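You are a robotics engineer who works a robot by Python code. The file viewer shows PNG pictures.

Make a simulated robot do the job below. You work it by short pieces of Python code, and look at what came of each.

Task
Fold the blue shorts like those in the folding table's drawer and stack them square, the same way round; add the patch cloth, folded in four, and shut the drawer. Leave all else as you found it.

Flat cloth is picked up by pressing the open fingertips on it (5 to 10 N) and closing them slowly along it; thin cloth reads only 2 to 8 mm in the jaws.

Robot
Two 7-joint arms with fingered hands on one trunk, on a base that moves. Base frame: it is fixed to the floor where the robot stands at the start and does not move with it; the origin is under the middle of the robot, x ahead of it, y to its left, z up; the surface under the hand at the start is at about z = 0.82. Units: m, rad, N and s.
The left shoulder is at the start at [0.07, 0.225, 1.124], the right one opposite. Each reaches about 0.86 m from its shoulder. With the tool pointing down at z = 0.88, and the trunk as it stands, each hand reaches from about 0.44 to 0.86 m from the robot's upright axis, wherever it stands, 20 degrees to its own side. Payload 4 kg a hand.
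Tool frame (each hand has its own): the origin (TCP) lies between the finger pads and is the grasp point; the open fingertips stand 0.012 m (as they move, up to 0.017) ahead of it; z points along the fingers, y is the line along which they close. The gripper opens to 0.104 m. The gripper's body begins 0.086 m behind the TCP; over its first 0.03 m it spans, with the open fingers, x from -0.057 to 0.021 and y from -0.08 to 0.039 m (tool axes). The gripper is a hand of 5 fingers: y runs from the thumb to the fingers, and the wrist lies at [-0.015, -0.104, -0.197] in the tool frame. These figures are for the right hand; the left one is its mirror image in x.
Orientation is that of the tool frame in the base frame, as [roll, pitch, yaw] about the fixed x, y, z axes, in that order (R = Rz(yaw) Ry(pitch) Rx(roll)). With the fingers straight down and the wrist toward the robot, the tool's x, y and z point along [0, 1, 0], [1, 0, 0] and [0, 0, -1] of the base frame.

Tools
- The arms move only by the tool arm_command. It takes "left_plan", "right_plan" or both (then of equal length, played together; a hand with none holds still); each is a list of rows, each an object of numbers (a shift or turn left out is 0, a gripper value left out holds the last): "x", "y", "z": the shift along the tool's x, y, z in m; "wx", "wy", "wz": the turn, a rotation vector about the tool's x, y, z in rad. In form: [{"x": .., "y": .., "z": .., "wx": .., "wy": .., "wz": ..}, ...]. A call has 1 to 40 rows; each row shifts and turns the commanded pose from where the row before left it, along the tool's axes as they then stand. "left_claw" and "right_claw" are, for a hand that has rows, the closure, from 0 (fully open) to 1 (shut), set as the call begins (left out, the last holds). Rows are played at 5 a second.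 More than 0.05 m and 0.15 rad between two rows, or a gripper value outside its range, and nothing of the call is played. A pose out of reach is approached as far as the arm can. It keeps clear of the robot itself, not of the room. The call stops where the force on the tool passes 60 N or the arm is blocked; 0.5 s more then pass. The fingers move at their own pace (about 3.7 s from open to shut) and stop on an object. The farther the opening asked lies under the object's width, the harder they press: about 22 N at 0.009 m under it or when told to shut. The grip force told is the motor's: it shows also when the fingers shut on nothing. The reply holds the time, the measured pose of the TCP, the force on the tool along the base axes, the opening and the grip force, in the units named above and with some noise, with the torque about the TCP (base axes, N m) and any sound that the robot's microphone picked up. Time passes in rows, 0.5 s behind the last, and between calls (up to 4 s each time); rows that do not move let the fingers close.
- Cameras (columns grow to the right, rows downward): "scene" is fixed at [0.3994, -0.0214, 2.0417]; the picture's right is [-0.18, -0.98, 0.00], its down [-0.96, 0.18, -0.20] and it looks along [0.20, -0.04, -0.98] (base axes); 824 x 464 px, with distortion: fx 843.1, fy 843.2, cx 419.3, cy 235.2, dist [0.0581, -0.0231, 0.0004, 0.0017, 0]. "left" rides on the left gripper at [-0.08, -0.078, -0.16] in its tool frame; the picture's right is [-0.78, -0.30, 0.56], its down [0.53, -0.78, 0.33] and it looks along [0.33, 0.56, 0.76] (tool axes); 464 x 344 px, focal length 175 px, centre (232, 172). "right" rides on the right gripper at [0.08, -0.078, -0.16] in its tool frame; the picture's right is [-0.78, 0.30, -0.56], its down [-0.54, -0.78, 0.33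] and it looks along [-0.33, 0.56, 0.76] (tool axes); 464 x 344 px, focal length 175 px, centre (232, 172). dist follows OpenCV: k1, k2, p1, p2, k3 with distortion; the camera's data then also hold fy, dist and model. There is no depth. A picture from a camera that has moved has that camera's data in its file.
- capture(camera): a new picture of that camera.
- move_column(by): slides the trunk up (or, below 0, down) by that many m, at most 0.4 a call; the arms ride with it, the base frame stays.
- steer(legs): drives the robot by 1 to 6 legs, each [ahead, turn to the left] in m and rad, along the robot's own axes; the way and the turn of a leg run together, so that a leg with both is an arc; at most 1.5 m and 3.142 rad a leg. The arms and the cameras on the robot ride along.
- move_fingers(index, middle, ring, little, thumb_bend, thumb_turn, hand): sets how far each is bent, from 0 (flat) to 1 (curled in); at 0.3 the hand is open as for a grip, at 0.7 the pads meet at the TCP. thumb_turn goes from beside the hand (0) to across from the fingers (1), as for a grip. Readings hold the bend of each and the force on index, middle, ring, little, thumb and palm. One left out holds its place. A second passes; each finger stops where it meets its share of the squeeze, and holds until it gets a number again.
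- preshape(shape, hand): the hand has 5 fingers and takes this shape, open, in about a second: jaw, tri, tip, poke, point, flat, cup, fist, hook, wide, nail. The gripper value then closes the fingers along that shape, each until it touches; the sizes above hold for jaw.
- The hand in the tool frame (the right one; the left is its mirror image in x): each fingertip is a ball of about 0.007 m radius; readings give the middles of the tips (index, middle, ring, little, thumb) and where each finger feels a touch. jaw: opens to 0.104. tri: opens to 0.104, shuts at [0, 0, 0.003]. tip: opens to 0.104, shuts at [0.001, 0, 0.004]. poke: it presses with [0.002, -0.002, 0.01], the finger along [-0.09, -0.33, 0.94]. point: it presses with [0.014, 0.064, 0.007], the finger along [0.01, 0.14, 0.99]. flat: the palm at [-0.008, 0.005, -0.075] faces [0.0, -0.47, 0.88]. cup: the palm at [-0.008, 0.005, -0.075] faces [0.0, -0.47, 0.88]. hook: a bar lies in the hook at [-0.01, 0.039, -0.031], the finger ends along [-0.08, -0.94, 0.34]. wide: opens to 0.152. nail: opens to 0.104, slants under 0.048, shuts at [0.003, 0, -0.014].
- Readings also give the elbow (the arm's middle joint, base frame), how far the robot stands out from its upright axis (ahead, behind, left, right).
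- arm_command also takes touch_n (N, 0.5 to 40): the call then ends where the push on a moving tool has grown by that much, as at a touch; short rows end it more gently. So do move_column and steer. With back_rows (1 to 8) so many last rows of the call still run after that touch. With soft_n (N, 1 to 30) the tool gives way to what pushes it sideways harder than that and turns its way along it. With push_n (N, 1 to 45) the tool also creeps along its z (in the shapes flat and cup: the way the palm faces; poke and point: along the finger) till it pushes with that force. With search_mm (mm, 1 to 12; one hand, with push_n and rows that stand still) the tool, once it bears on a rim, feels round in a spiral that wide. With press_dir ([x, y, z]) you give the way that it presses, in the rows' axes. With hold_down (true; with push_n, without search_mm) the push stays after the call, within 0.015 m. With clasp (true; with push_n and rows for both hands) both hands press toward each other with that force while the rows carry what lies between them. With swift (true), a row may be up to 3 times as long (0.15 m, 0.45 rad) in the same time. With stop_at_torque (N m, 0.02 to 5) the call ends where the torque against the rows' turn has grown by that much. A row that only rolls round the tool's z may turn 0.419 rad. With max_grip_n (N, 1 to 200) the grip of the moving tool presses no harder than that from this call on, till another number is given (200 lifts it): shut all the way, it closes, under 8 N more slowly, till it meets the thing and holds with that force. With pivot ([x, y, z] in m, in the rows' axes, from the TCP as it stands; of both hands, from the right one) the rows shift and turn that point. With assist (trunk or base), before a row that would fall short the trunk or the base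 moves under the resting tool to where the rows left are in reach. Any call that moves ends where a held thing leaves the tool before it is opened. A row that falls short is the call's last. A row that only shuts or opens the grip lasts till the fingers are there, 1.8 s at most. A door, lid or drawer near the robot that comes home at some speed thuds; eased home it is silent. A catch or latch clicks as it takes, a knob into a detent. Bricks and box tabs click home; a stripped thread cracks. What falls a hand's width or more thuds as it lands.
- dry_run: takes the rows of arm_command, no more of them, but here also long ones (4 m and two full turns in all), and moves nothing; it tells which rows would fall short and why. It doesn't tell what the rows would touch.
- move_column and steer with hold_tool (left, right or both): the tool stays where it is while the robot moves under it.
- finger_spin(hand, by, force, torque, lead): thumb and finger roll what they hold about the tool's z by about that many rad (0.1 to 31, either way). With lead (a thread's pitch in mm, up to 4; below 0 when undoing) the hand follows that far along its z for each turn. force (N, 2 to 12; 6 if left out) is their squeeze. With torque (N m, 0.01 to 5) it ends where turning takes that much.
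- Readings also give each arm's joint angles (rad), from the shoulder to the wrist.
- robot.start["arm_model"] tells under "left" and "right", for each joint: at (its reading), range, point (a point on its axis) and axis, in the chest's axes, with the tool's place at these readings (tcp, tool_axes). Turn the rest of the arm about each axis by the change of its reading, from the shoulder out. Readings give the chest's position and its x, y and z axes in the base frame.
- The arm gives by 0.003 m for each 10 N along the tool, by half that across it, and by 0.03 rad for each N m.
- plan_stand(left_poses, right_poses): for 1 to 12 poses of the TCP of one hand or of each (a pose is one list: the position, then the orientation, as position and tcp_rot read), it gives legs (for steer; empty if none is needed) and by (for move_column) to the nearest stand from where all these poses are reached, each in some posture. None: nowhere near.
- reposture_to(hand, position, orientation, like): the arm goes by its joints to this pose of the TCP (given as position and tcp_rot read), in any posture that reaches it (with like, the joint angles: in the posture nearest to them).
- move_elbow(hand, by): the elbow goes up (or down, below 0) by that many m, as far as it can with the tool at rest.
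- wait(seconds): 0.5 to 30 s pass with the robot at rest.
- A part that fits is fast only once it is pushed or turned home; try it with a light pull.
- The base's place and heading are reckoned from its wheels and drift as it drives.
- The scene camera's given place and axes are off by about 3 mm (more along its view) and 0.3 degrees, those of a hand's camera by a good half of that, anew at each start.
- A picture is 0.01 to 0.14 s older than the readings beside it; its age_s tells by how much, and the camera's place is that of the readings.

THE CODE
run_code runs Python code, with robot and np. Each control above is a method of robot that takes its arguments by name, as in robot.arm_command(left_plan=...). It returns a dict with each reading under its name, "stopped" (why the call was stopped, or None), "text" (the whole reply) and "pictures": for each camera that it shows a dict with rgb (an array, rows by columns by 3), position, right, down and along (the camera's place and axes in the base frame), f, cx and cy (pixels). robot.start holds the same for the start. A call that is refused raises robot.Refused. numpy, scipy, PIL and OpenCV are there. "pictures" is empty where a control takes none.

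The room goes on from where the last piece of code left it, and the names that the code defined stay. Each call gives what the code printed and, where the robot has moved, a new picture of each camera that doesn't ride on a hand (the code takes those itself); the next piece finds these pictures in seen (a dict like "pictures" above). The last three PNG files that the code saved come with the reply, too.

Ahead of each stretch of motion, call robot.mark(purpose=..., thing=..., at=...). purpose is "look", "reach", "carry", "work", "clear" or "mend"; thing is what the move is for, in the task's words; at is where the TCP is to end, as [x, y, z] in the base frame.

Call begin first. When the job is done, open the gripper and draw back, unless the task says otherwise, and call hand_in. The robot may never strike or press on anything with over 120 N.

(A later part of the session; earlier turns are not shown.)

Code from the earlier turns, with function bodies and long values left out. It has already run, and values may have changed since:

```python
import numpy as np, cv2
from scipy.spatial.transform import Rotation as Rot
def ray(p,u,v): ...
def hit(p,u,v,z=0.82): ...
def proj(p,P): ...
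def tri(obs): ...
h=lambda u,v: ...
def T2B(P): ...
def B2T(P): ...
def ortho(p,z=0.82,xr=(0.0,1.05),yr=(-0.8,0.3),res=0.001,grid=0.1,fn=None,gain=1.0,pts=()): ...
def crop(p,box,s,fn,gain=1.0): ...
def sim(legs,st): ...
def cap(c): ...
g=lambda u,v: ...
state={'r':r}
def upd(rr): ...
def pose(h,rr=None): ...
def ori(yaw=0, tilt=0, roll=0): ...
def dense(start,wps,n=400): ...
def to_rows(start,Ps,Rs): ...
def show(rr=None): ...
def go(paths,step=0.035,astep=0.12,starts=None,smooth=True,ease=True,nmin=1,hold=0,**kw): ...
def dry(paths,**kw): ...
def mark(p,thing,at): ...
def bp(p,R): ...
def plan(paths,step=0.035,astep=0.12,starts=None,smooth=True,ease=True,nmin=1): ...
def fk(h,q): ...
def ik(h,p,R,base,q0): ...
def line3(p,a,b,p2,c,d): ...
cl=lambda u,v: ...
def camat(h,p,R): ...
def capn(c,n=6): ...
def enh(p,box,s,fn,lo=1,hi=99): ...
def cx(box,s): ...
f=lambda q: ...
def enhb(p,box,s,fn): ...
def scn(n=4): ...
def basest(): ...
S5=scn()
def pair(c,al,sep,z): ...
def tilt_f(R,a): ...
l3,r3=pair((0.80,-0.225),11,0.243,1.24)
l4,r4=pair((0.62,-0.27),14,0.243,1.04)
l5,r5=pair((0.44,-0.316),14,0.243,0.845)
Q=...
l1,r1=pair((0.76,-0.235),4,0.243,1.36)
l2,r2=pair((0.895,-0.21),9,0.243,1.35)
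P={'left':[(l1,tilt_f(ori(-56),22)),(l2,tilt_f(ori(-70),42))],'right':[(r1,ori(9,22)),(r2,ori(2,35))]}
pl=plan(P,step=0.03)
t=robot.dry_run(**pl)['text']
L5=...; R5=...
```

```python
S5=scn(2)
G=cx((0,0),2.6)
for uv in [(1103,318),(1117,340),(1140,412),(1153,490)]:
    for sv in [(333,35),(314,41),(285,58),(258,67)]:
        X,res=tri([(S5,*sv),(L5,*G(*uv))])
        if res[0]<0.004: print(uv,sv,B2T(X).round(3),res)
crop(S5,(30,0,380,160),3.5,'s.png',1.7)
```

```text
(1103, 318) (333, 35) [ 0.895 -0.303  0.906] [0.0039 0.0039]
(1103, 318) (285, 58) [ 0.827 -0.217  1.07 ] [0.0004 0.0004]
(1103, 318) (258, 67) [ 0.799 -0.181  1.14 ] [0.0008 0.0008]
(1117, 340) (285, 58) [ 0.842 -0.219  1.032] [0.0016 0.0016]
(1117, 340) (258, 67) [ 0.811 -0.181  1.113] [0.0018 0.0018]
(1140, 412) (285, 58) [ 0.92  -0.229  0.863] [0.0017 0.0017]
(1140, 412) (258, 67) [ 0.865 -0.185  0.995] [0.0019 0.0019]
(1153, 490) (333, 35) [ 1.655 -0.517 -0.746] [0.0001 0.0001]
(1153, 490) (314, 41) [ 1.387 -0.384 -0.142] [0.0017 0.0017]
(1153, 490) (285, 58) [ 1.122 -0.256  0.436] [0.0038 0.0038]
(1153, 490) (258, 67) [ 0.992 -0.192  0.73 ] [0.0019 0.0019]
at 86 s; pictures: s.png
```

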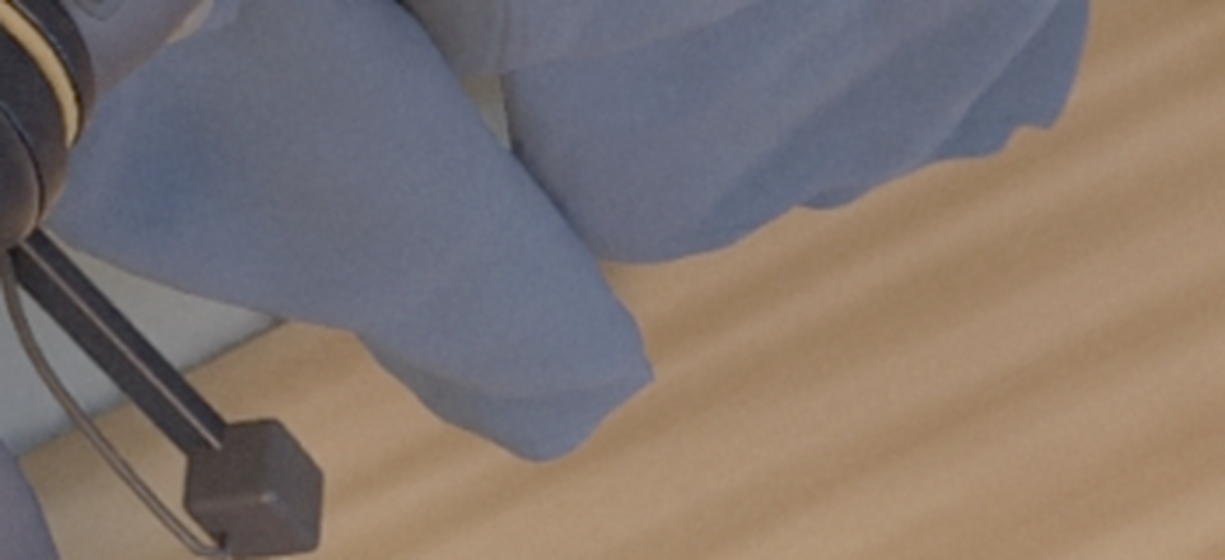

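```python
W=[((0.875,-0.205),9,1.28,tilt_f(ori(-70),38),ori(3,32)),((0.78,-0.21),9,1.21,tilt_f(ori(-71),28),ori(8,24)),((0.65,-0.22),9,1.09,tilt_f(ori(-73),14),ori(13,12)),((0.53,-0.235),8,0.96,tilt_f(ori(-76),3),ori(16,3))]
P={'left':[],'right':[]}
for c,al,z,Ol,Or in W:
    a,b=pair(c,al,0.243,z); P['left'].append((a,Ol)); P['right'].append((b,Or))
pl=plan(P,step=0.035); t=robot.dry_run(**pl)['text']; print(t)
if 'every row is in reach' in t:
    mark('carry',"the blue shorts",[0.495,-0.45,0.845])
    go(P,step=0.035)
    L5,R5=capn('left',2),capn('right',2)
    crop(L5,None,2.6,'l.png',1.5); crop(R5,None,2.6,'r.png',1.5)
```

```text
every row is in reach
left fingertips at the last pose, as now bent (base frame): [[0.514, 0.048, 0.954], [0.536, 0.051, 0.957], [0.537, 0.073, 1.026], [0.546, 0.08, 1.032], [0.521, 0.061, 0.958]]
right fingertips at the last pose, as now bent (base frame): [[0.633, -0.157, 0.956], [0.643, -0.167, 0.957], [0.639, -0.19, 1.025], [0.645, -0.2, 1.03], [0.63, -0.17, 0.956]]
t 94.5 stopped: None
left [ 0.5141 -0.1132  0.9615] y [ 0.24 -0.97  0.01] z [ 0.06  0.   -1.  ] F [ 2.3 -5.2 -2.2] w 0.0 grip 22.1 ff [0.0, 0.1, 0.0, 0.2, 0.0, 0.0] q [ 0.93  0.84 -1.38  1.79  1.35 -0.75 -0.52] elb [0.3  0.23 1.23]
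right [ 0.5468 -0.3539  0.9608] y [0.96 0.27 0.06] z [ 0.05  0.02 -1.  ] F [0.1 5.2 0.6] w 0.0 grip 21.7 ff [0.1, 0.0, 0.0, 0.0, 0.0, 0.0] q [ 0.96  0.78 -1.53  1.94 -2.77  1.01 -1.96] elb [ 0.31 -0.68  1.22]
base [ 0.043 -0.235] -0.0 chest z 1.3641
left joints allow a turn about the tool's z of : [2.967, -2.618]
right joints allow a turn about the tool's z of : [6.109, -0.698]
at 95 s; pictures: scene, l.png, r.png
```

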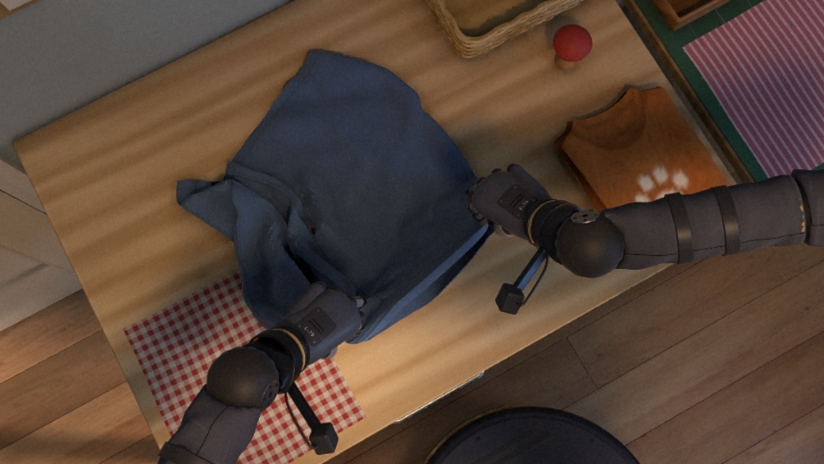

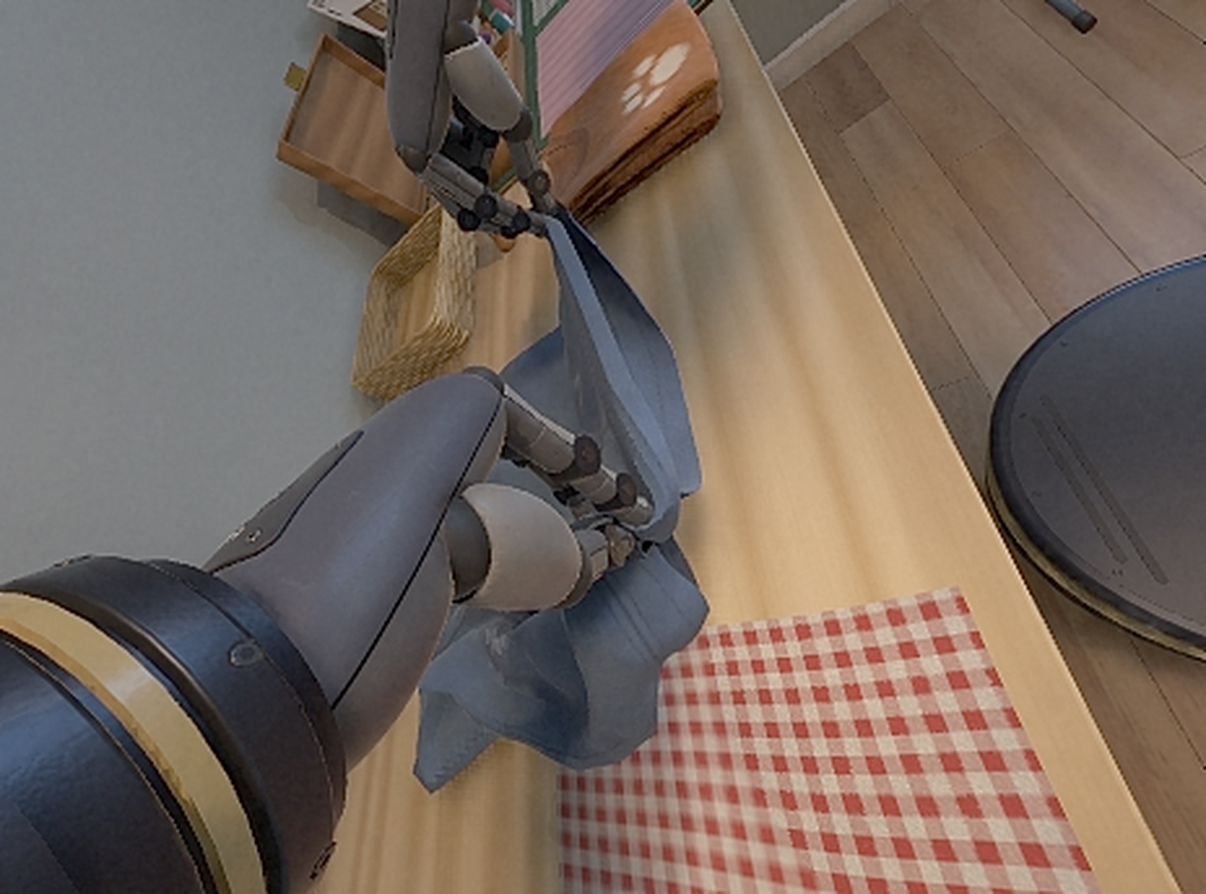

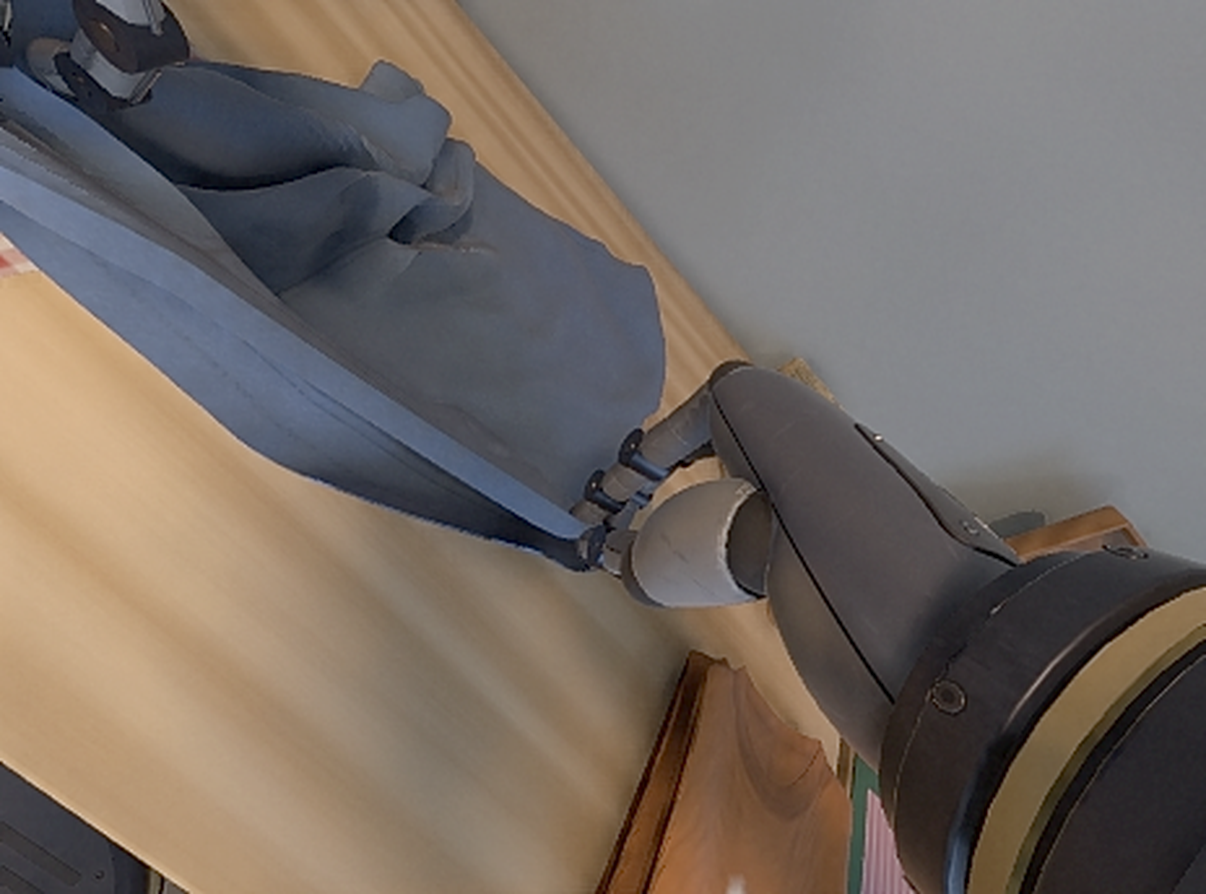

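```python
W=[((0.505,-0.25),7,0.915,ori(-78),ori(17)),((0.492,-0.295),6,0.87,ori(-80),ori(17)),((0.487,-0.33),6,0.842,ori(-82),ori(17))]
P={'left':[],'right':[]}
for (c,al,z,Ol,Or),sep in zip(W,(0.242,0.238,0.234)):
    a,b=pair(c,al,sep,z); P['left'].append((a,Ol)); P['right'].append((b,Or))
go(P,step=0.025)
L5=capn('left',2); crop(L5,None,2.6,'l.png',1.5)
```

```text
t 97.0 stopped: None
left [ 0.4741 -0.2117  0.8433] y [ 0.15 -0.99 -0.  ] z [-0.01  0.   -1.  ] F [1.3 0.6 3.1] w 0.0 grip 21.9 ff [0.0, 0.0, 0.0, 0.0, 0.0, 0.0] q [ 0.79  0.51 -1.5   1.49  1.26 -0.64 -0.57] elb [0.32 0.14 1.16]
right [ 0.4994 -0.4481  0.8424] y [ 0.96  0.29 -0.  ] z [-0.  0. -1.] F [-0.8  4.8  1.8] w 0.0 grip 21.0 ff [0.0, 0.0, 0.0, 0.0, 0.0, 0.1] q [ 0.36  0.87 -1.06  1.76 -2.85  0.72 -2.33] elb [ 0.2  -0.7   1.16]
base [ 0.043 -0.235] -0.0 chest z 1.3642
left joints allow a turn about the tool's z of : [2.618, -2.269]
right joints allow a turn about the tool's z of : [0.0, -0.524]
at 97 s; pictures: scene, l.png
```

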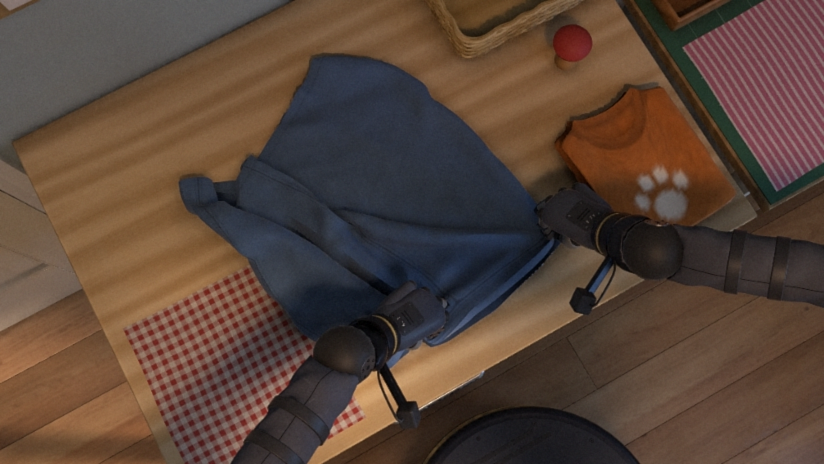

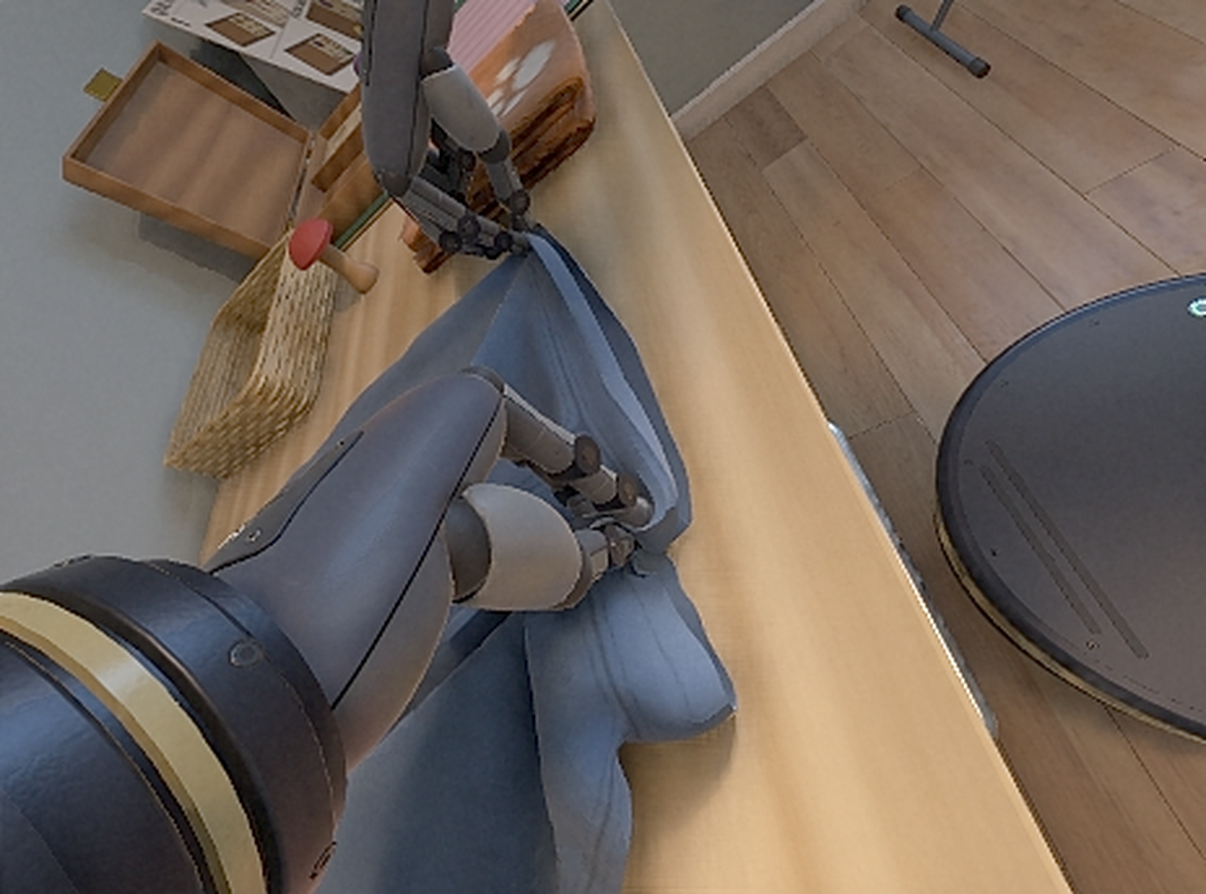

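```python
mark('reach',"the blue shorts' left waistband corner",[0.47,-0.15,0.84])
upd(robot.arm_command(left_plan=[dict(x=0)]*2,left_claw=0.62))
go({'left':[([0.474,-0.21,0.875],ori(-78)),([0.485,-0.15,0.925],ori(-30))]},step=0.025,astep=0.14)
L5=capn('left',3); crop(L5,None,2.6,'l.png',1.5)
ortho(L5,z=0.826,xr=(0.38,0.65),yr=(-0.35,-0.05),res=0.0003,fn='c.png',gain=1.4,grid=0.02)
S5=scn(); ortho(S5,z=0.826,xr=(0.35,1.0),yr=(-0.55,0.2),res=0.0007,fn='s.png',gain=1.8,grid=0.05);
```

```text
t 101.1 stopped: None
left [ 0.4838 -0.1491  0.9223] y [ 0.86 -0.5  -0.  ] z [-0. -0. -1.] F [-0.7 -0.2 -2. ] w 0.0392 grip 0.1 ff [0.0, 0.0, 0.0, 0.0, 0.1, 0.0] q [ 0.52  0.68 -1.14  1.97  0.36 -1.04  0.69] elb [0.25 0.19 1.14]
right [ 0.4988 -0.4499  0.8415] y [ 0.96  0.29 -0.01] z [-0.01  0.   -1.  ] F [-0.3  3.2  1.7] w 0.0 grip 21.9 ff [0.1, 0.0, 0.0, 0.1, 0.1, 0.0] q [ 0.35  0.87 -1.06  1.76 -2.85  0.72 -2.33] elb [ 0.2  -0.7   1.16]
base [ 0.043 -0.235] -0.0 chest z 1.3641
left joints allow a turn about the tool's z of : [3.665, -1.745]
at 101 s; pictures: scene, l.png, c.png, s.png
```

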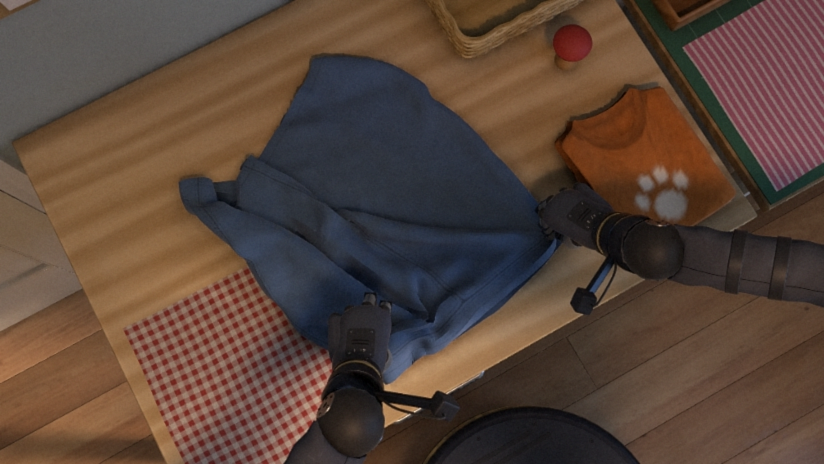

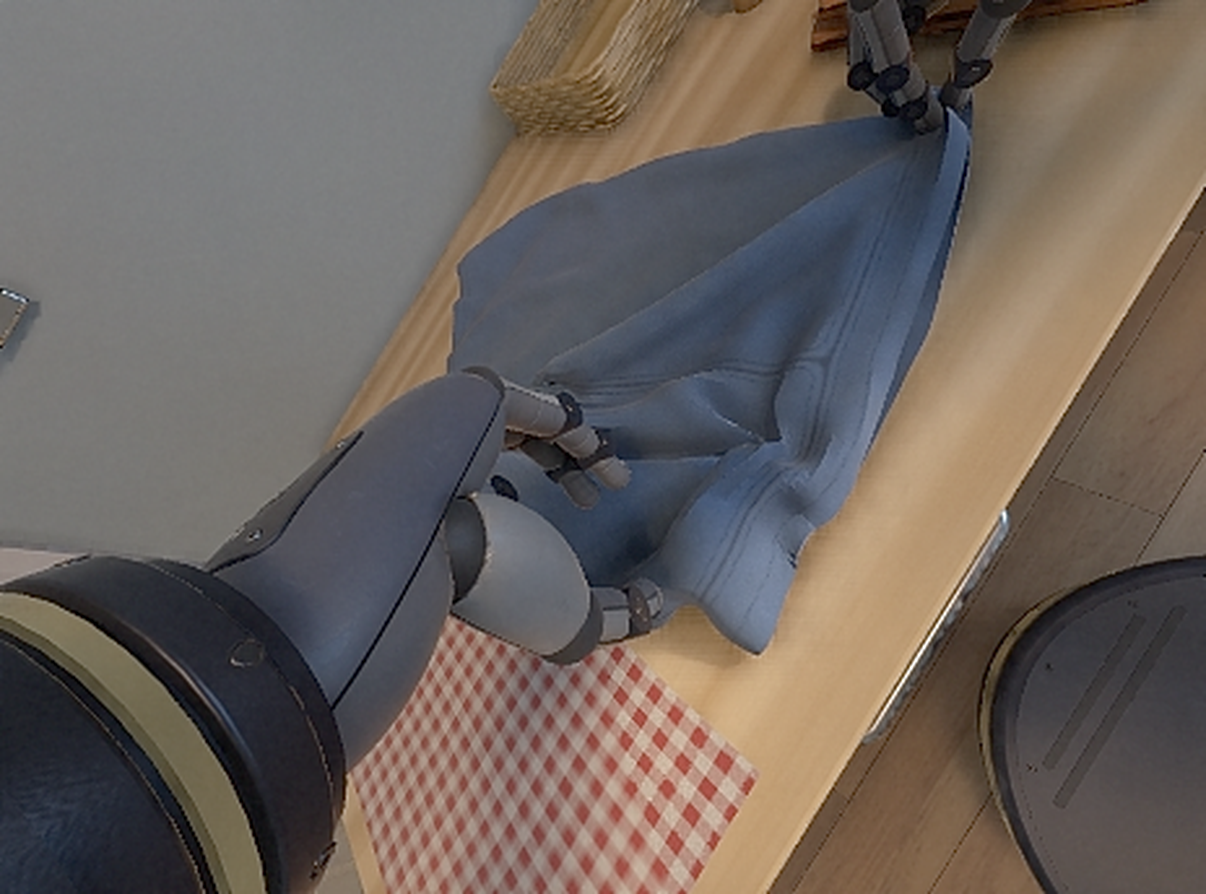

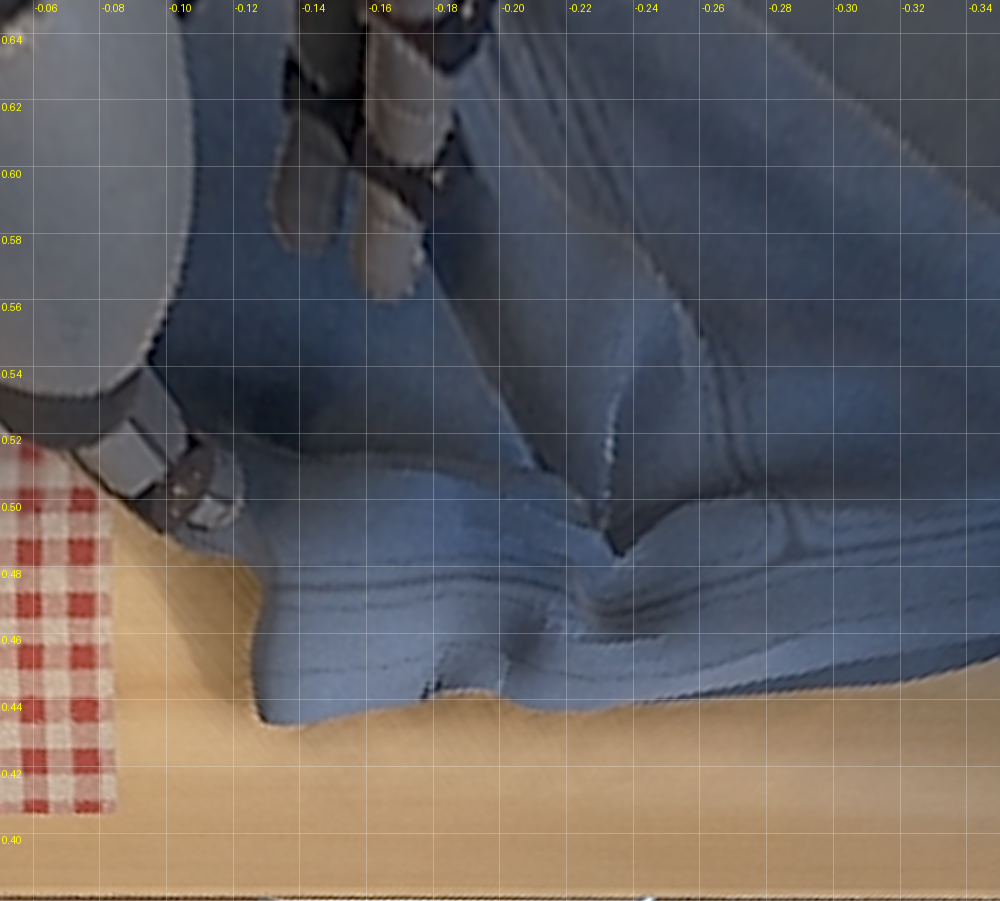

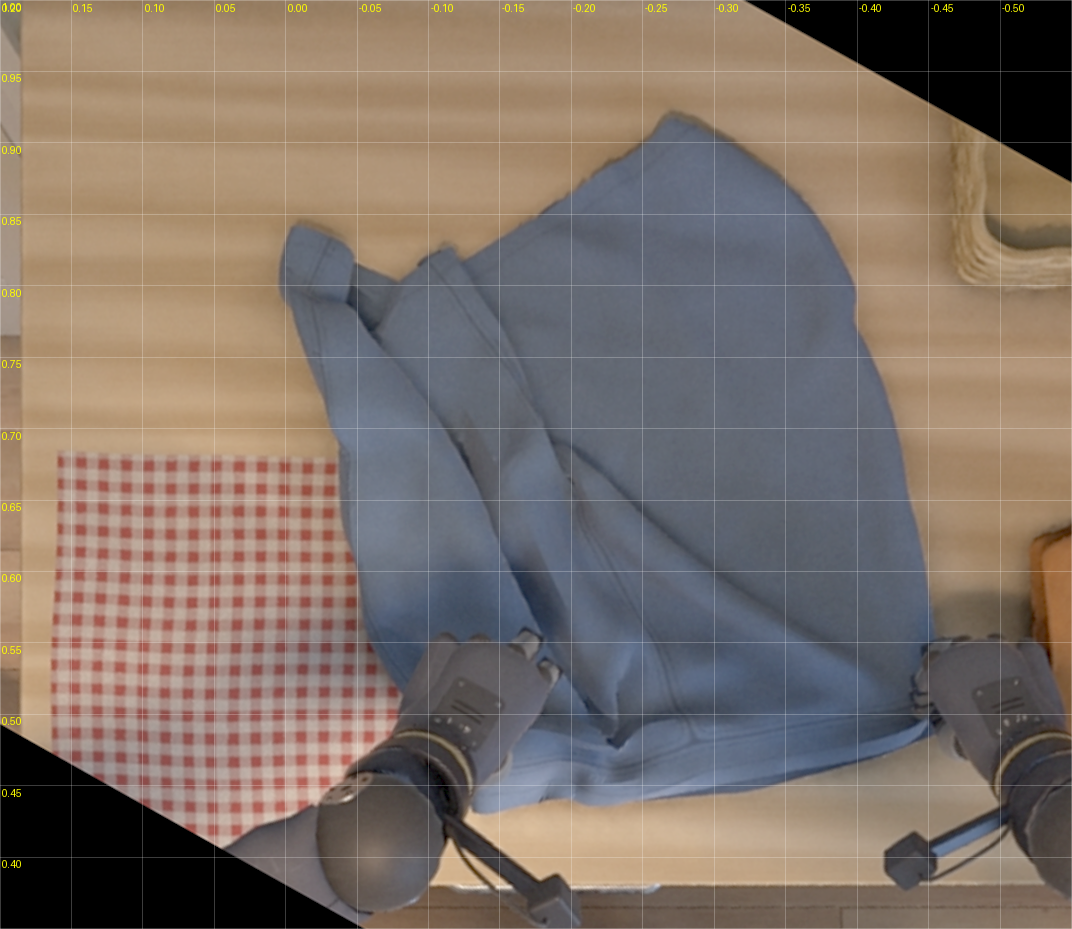

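```python
def pinch(hs,push=7,n1=4,n2=5):
    z=[dict(x=0)]
    upd(robot.arm_command(**{h+'_plan':z*n1 for h in hs},push_n=push))
    print('down',[(h,pose(h)[0].round(4),state['r'][h+'_ft_force']) for h in hs])
    upd(robot.arm_command(**{h+'_plan':z*n2 for h in hs},**{h+'_claw':1.0 for h in hs},push_n=push)); show()
    for h in hs: print(h,state['r'][h+'_fingertips'])
mark('reach',"the blue shorts' left waistband corner",[0.447,-0.138,0.835])
O=ori(-25,2)
go({'left':[([0.452,-0.139,0.875],O),([0.447,-0.138,0.838],O)]},step=0.02,left_claw=0.69)
pinch(['left'])
L5=capn('left',2); crop(L5,(150,100,330,280),5,'l.png',1.5)
```

```text
t 102.6 stopped: None
left [ 0.4463 -0.1382  0.8379] y [ 0.9  -0.42  0.03] z [ 0.03 -0.01 -1.  ] F [ 1.   2.2 -0.3] w 0.0328 grip 0.1 ff [0.0, 0.1, 0.0, 0.1, 0.0, 0.1] q [ 0.3   0.66 -1.16  1.85  0.03 -0.87  0.87] elb [0.2  0.18 1.11]
right [ 0.4986 -0.4498  0.8415] y [ 0.96  0.29 -0.01] z [-0.01  0.   -1.  ] F [-0.2  2.7  1.7] w 0.0 grip 22.3 ff [0.0, 0.0, 0.1, 0.0, 0.0, 0.0] q [ 0.35  0.87 -1.06  1.76 -2.85  0.72 -2.33] elb [ 0.2  -0.7   1.16]
base [ 0.043 -0.235] -0.0 chest z 1.3642
left joints allow a turn about the tool's z of : [0.873, -1.92]
down [('left', array([ 0.447 , -0.1394,  0.8336]), [-0.9, 1.5, 8.8])]
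t 106.9 stopped: None
left [ 0.4473 -0.1394  0.834 ] y [ 0.9  -0.42  0.04] z [ 0.04 -0.01 -1.  ] F [1.7 0.5 7.9] w 0.0 grip 21.5 ff [0.0, 0.1, 0.1, 0.0, 0.0, 0.0] q [ 0.3   0.65 -1.16  1.83  0.02 -0.86  0.87] elb [0.2  0.18 1.11]
right [ 0.4981 -0.45    0.8417] y [ 0.96  0.29 -0.01] z [-0.01  0.   -1.  ] F [-0.3  2.   1. ] w 0.0 grip 22.2 ff [0.0, 0.0, 0.1, 0.1, 0.1, 0.0] q [ 0.35  0.87 -1.06  1.76 -2.85  0.72 -2.33] elb [ 0.2  -0.7   1.16]
base [ 0.043 -0.235] -0.0 chest z 1.3643
left_mean force : [1.19, 1.37, 6.28]
right_mean force : [-0.91, 1.74, 0.98]
left joints allow a turn about the tool's z of : [0.873, -1.92]
left [[-0.0101, 0.0009, 0.0044], [0.0086, 0.0018, 0.0045], [0.0247, -0.0049, -0.0656], [0.0372, -0.0064, -0.0698], [-0.0007, -0.0118, 0.004]]
at 107 s; pictures: scene, l.png
```

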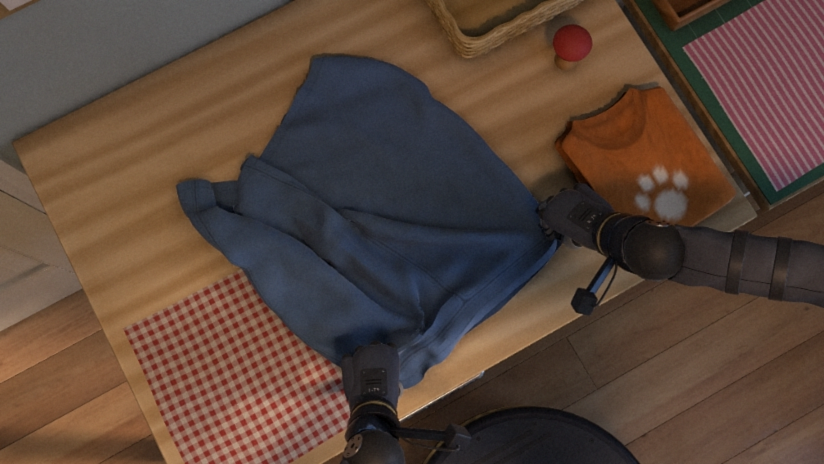

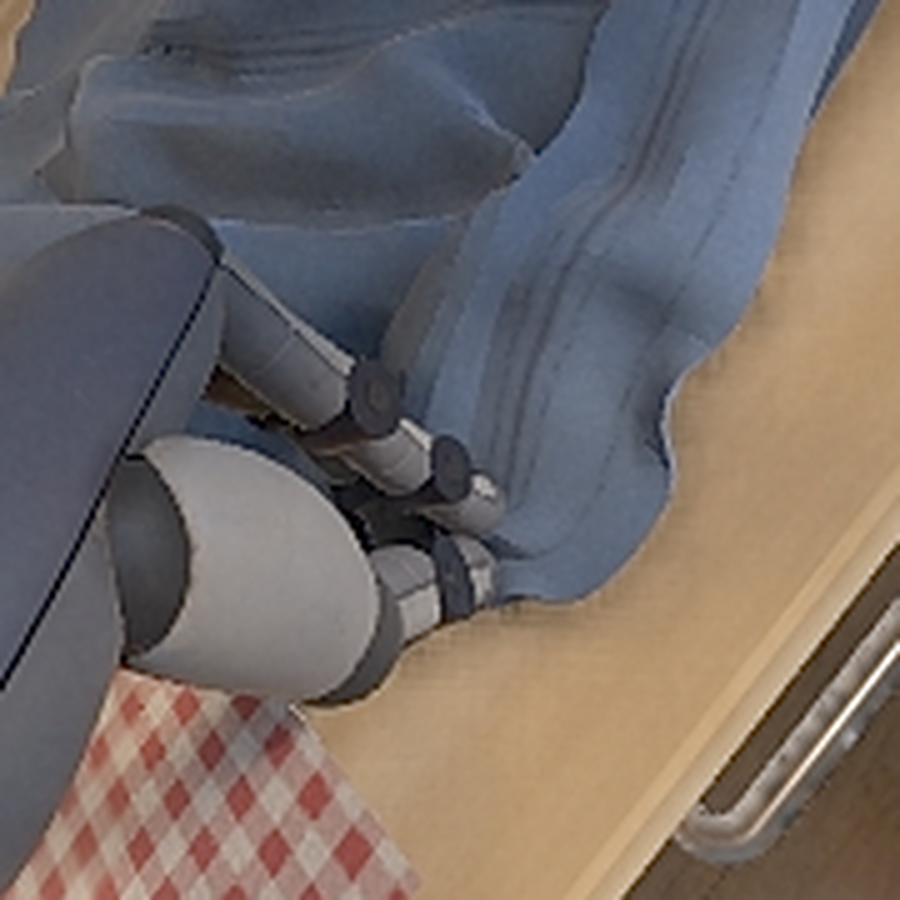

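```python
def path2(W):
    P={'left':[],'right':[]}
    for c,al,z,sep,Ol,Or in W:
        a,b=pair(c,al,sep,z); P['left'].append((a,Ol)); P['right'].append((b,Or))
    return P
mark('work',"the blue shorts",[0.92,-0.37,1.33])
P=path2([((0.478,-0.292),9,0.875,0.318,ori(-22,2),ori(17,2)),((0.54,-0.27),9,1.0,0.324,ori(-17,8),ori(14,8)),((0.62,-0.25),9,1.12,0.326,ori(-12,15),ori(10,15))])
go(P,step=0.03,hold=2)
L5,R5=capn('left',2),capn('right',2)
crop(L5,None,2.6,'l.png',1.5); crop(R5,None,2.6,'r.png',1.5)
```

```text
t 110.0 stopped: None
left [ 0.5955 -0.0891  1.115 ] y [ 0.95 -0.2   0.26] z [ 0.25 -0.05 -0.97] F [-0.8  2.  -2.9] w 0.0 grip 22.0 ff [0.1, 0.1, 0.0, 0.1, 0.0, 0.1] q [ 0.73  0.74 -0.85  2.11  0.42 -1.29  0.83] elb [0.29 0.21 1.18]
right [ 0.6455 -0.4099  1.1196] y [0.95 0.17 0.26] z [ 0.26  0.04 -0.97] F [-1.9  0.1 -0.5] w 0.0 grip 21.8 ff [0.0, 0.0, 0.0, 0.1, 0.1, 0.0] q [ 0.82  0.78 -0.87  1.94 -2.63  1.17 -2.36] elb [ 0.3  -0.68  1.21]
base [ 0.043 -0.235] -0.0 chest z 1.364
left_mean force : [-1.06, 1.28, -3.03]
right_mean force : [-1.57, -0.45, -0.39]
left joints allow a turn about the tool's z of : [3.84, -0.873]
right joints allow a turn about the tool's z of : [5.585, -0.524]
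at 110 s; pictures: scene, l.png, r.png
```

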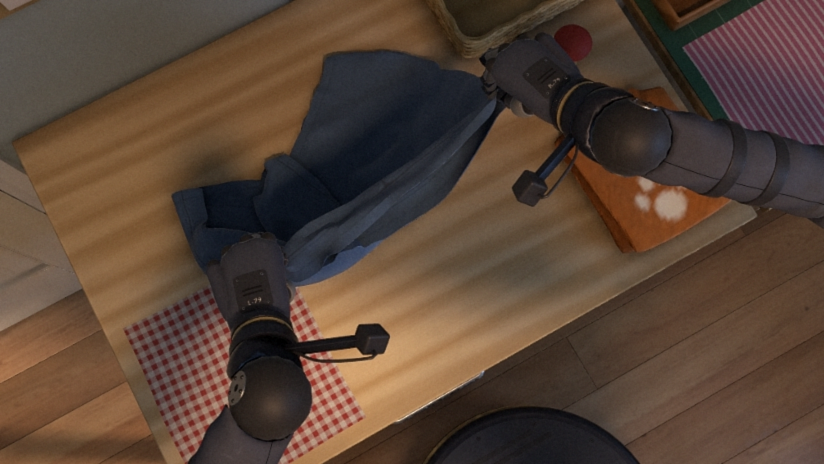

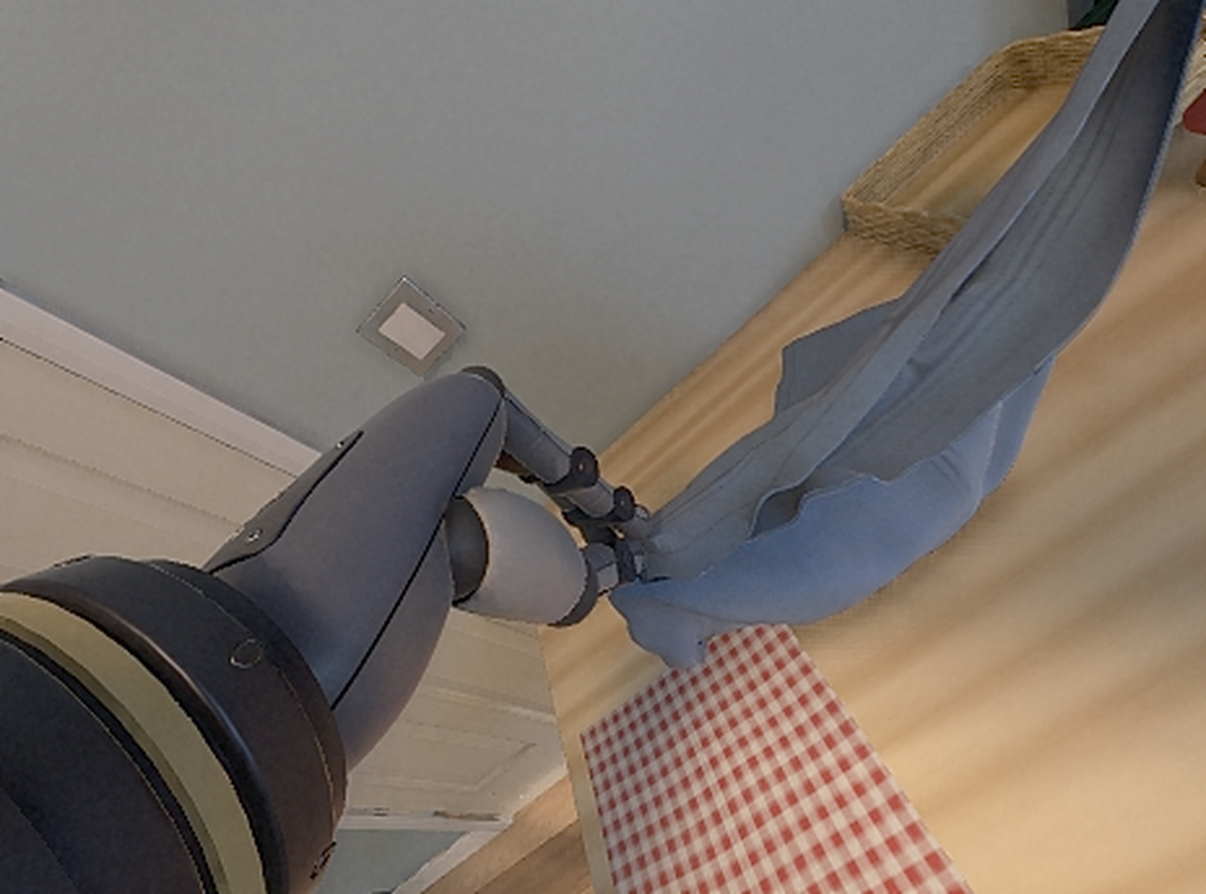

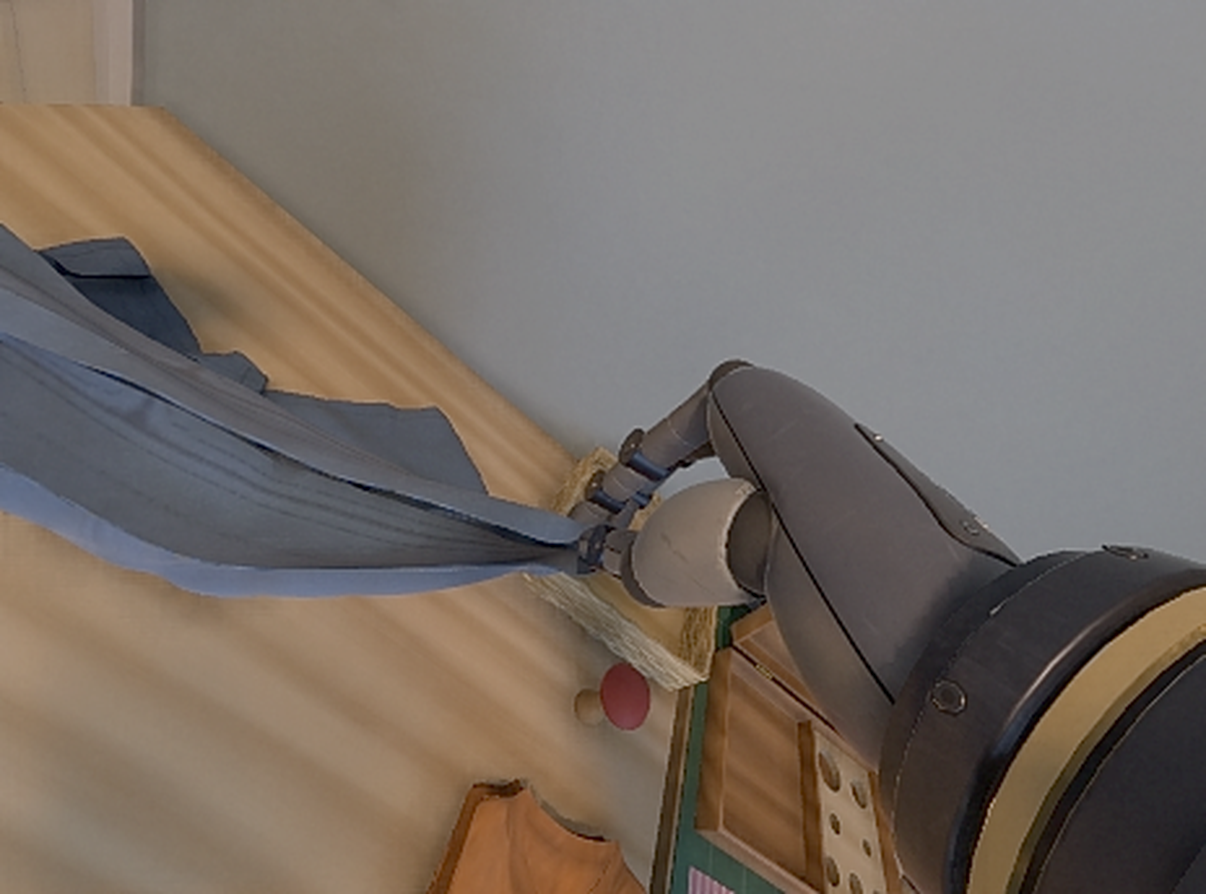

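```python
P=path2([((0.74,-0.22),8,1.27,0.34,ori(-10,24),ori(6,24)),((0.89,-0.185),8,1.345,0.35,ori(-5,35),ori(0,35))])
pl=plan(P,step=0.035); t=robot.dry_run(**pl)['text']; print(t)
if 'every row is in reach' in t:
    go(P,step=0.035,hold=3)
    L5,R5=capn('left',2),capn('right',2)
    crop(L5,None,2.6,'l.png',1.5); crop(R5,None,2.6,'r.png',1.5)
```

```text
every row is in reach
left fingertips at the last pose, as now bent (base frame): [[0.83, 0.255, 1.342], [0.827, 0.273, 1.342], [0.779, 0.279, 1.396], [0.772, 0.29, 1.399], [0.818, 0.262, 1.336]]
right fingertips at the last pose, as now bent (base frame): [[0.984, -0.043, 1.346], [0.991, -0.055, 1.349], [0.948, -0.087, 1.398], [0.949, -0.099, 1.402], [0.979, -0.053, 1.342]]
t 114.3 stopped: None
left [ 0.8671 -0.0126  1.344 ] y [ 0.82 -0.07  0.57] z [ 0.57 -0.05 -0.82] F [-1.9 -3.9 -3.5] w 0.0 grip 21.9 ff [0.0, 0.0, 0.1, 0.0, 0.0, 0.1] q [ 1.33  0.43 -0.74  1.11  0.57 -0.88  0.38] elb [0.41 0.12 1.31]
right [ 0.9138 -0.3561  1.347 ] y [ 0.82 -0.    0.58] z [ 0.58 -0.   -0.82] F [-0.5  3.4 -1.5] w 0.0 grip 21.8 ff [0.0, 0.1, 0.0, 0.0, 0.0, 0.0] q [ 1.58  0.18 -1.2   0.71 -2.58  0.74 -2.39] elb [ 0.44 -0.5   1.38]
base [ 0.043 -0.235] -0.0 chest z 1.3642
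left_mean force : [-0.7, -3.82, -3.79]
right_mean force : [-1.5, 2.81, -1.39]
left joints allow a turn about the tool's z of : [1.047, -1.396]
right joints allow a turn about the tool's z of : [0.698, -0.349]
at 115 s; pictures: scene, l.png, r.png
```

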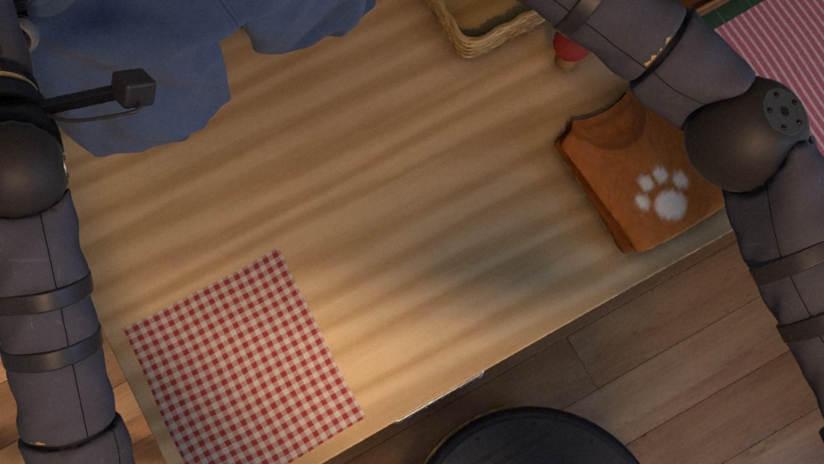

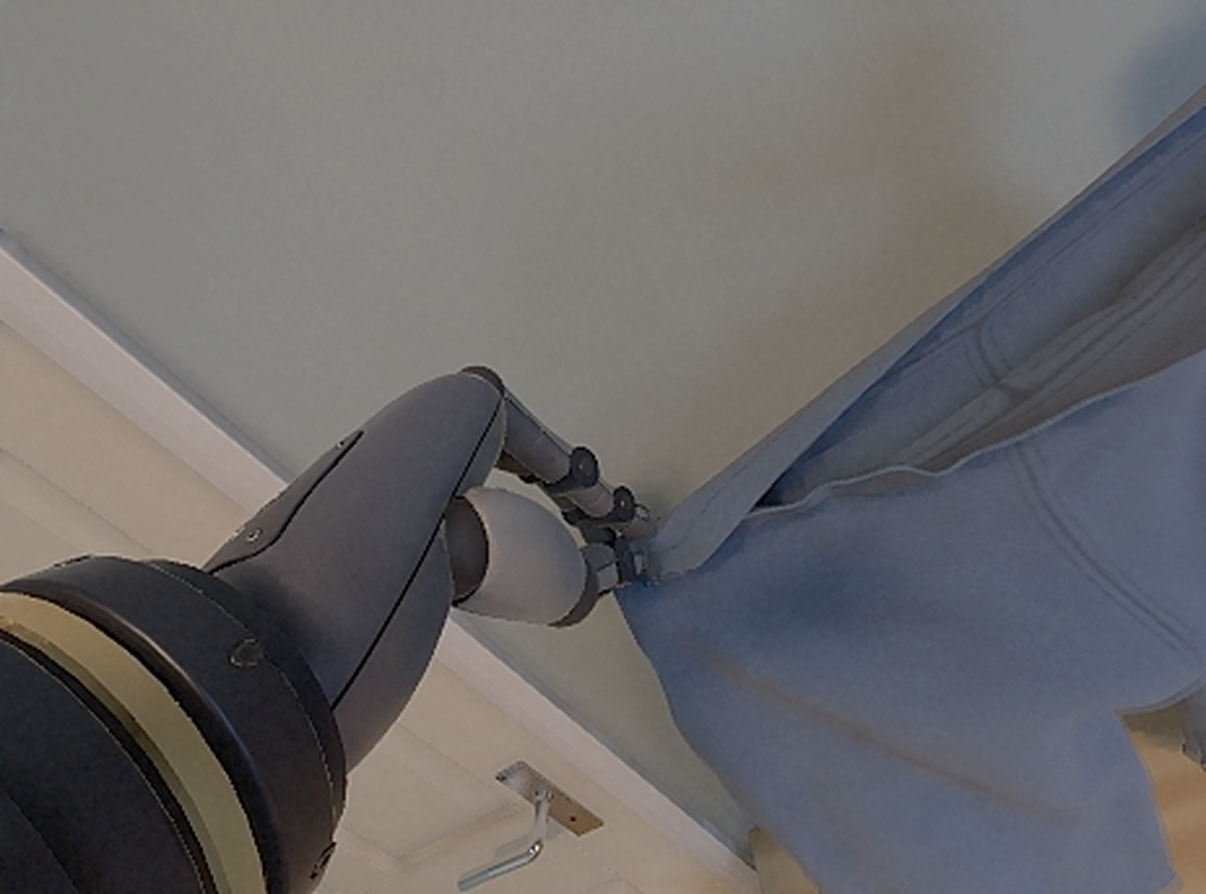

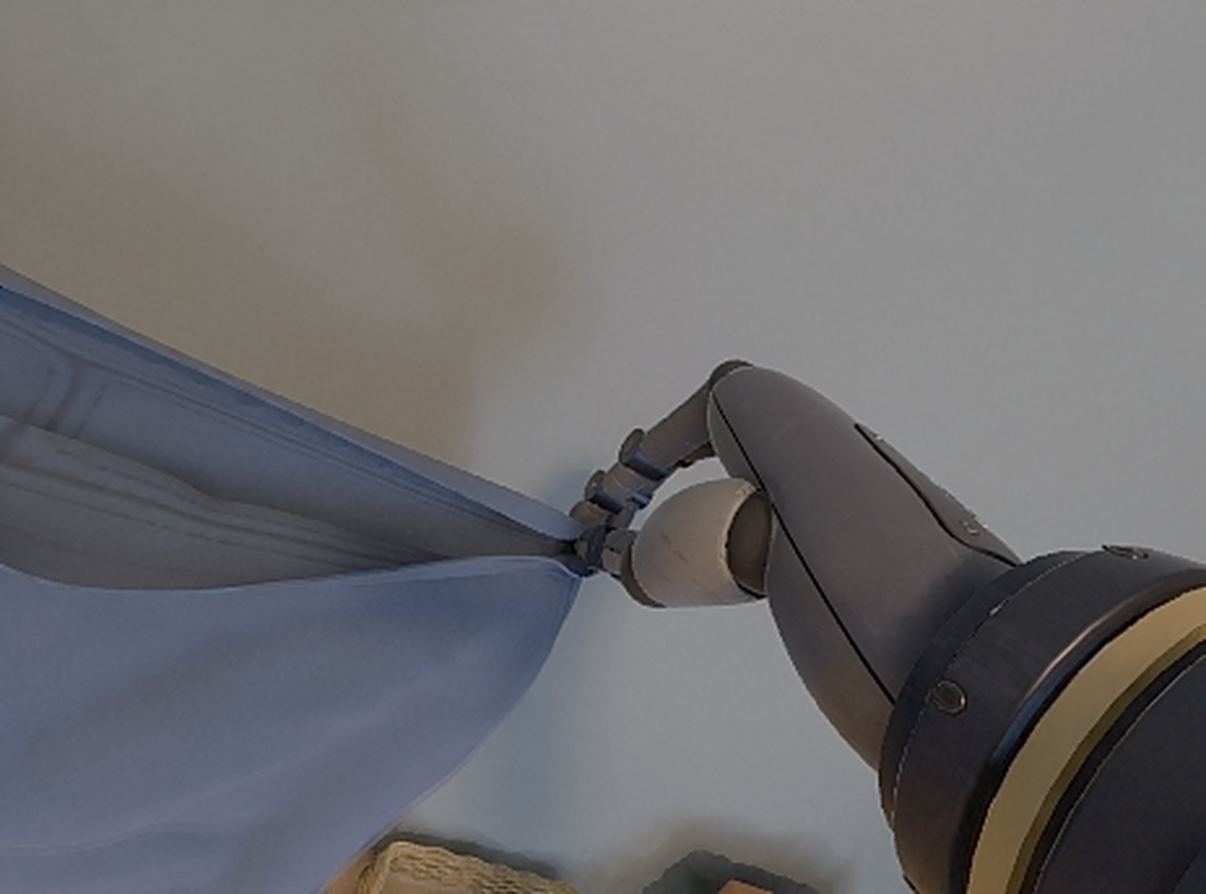

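```python
L5,R5=capn('left',6),capn('right',6)
enh(L5,(230,20,464,300),4.5,'l.png'); enh(R5,(0,90,240,300),5,'r.png')
```

```text
at 119 s; pictures: l.png, r.png
```

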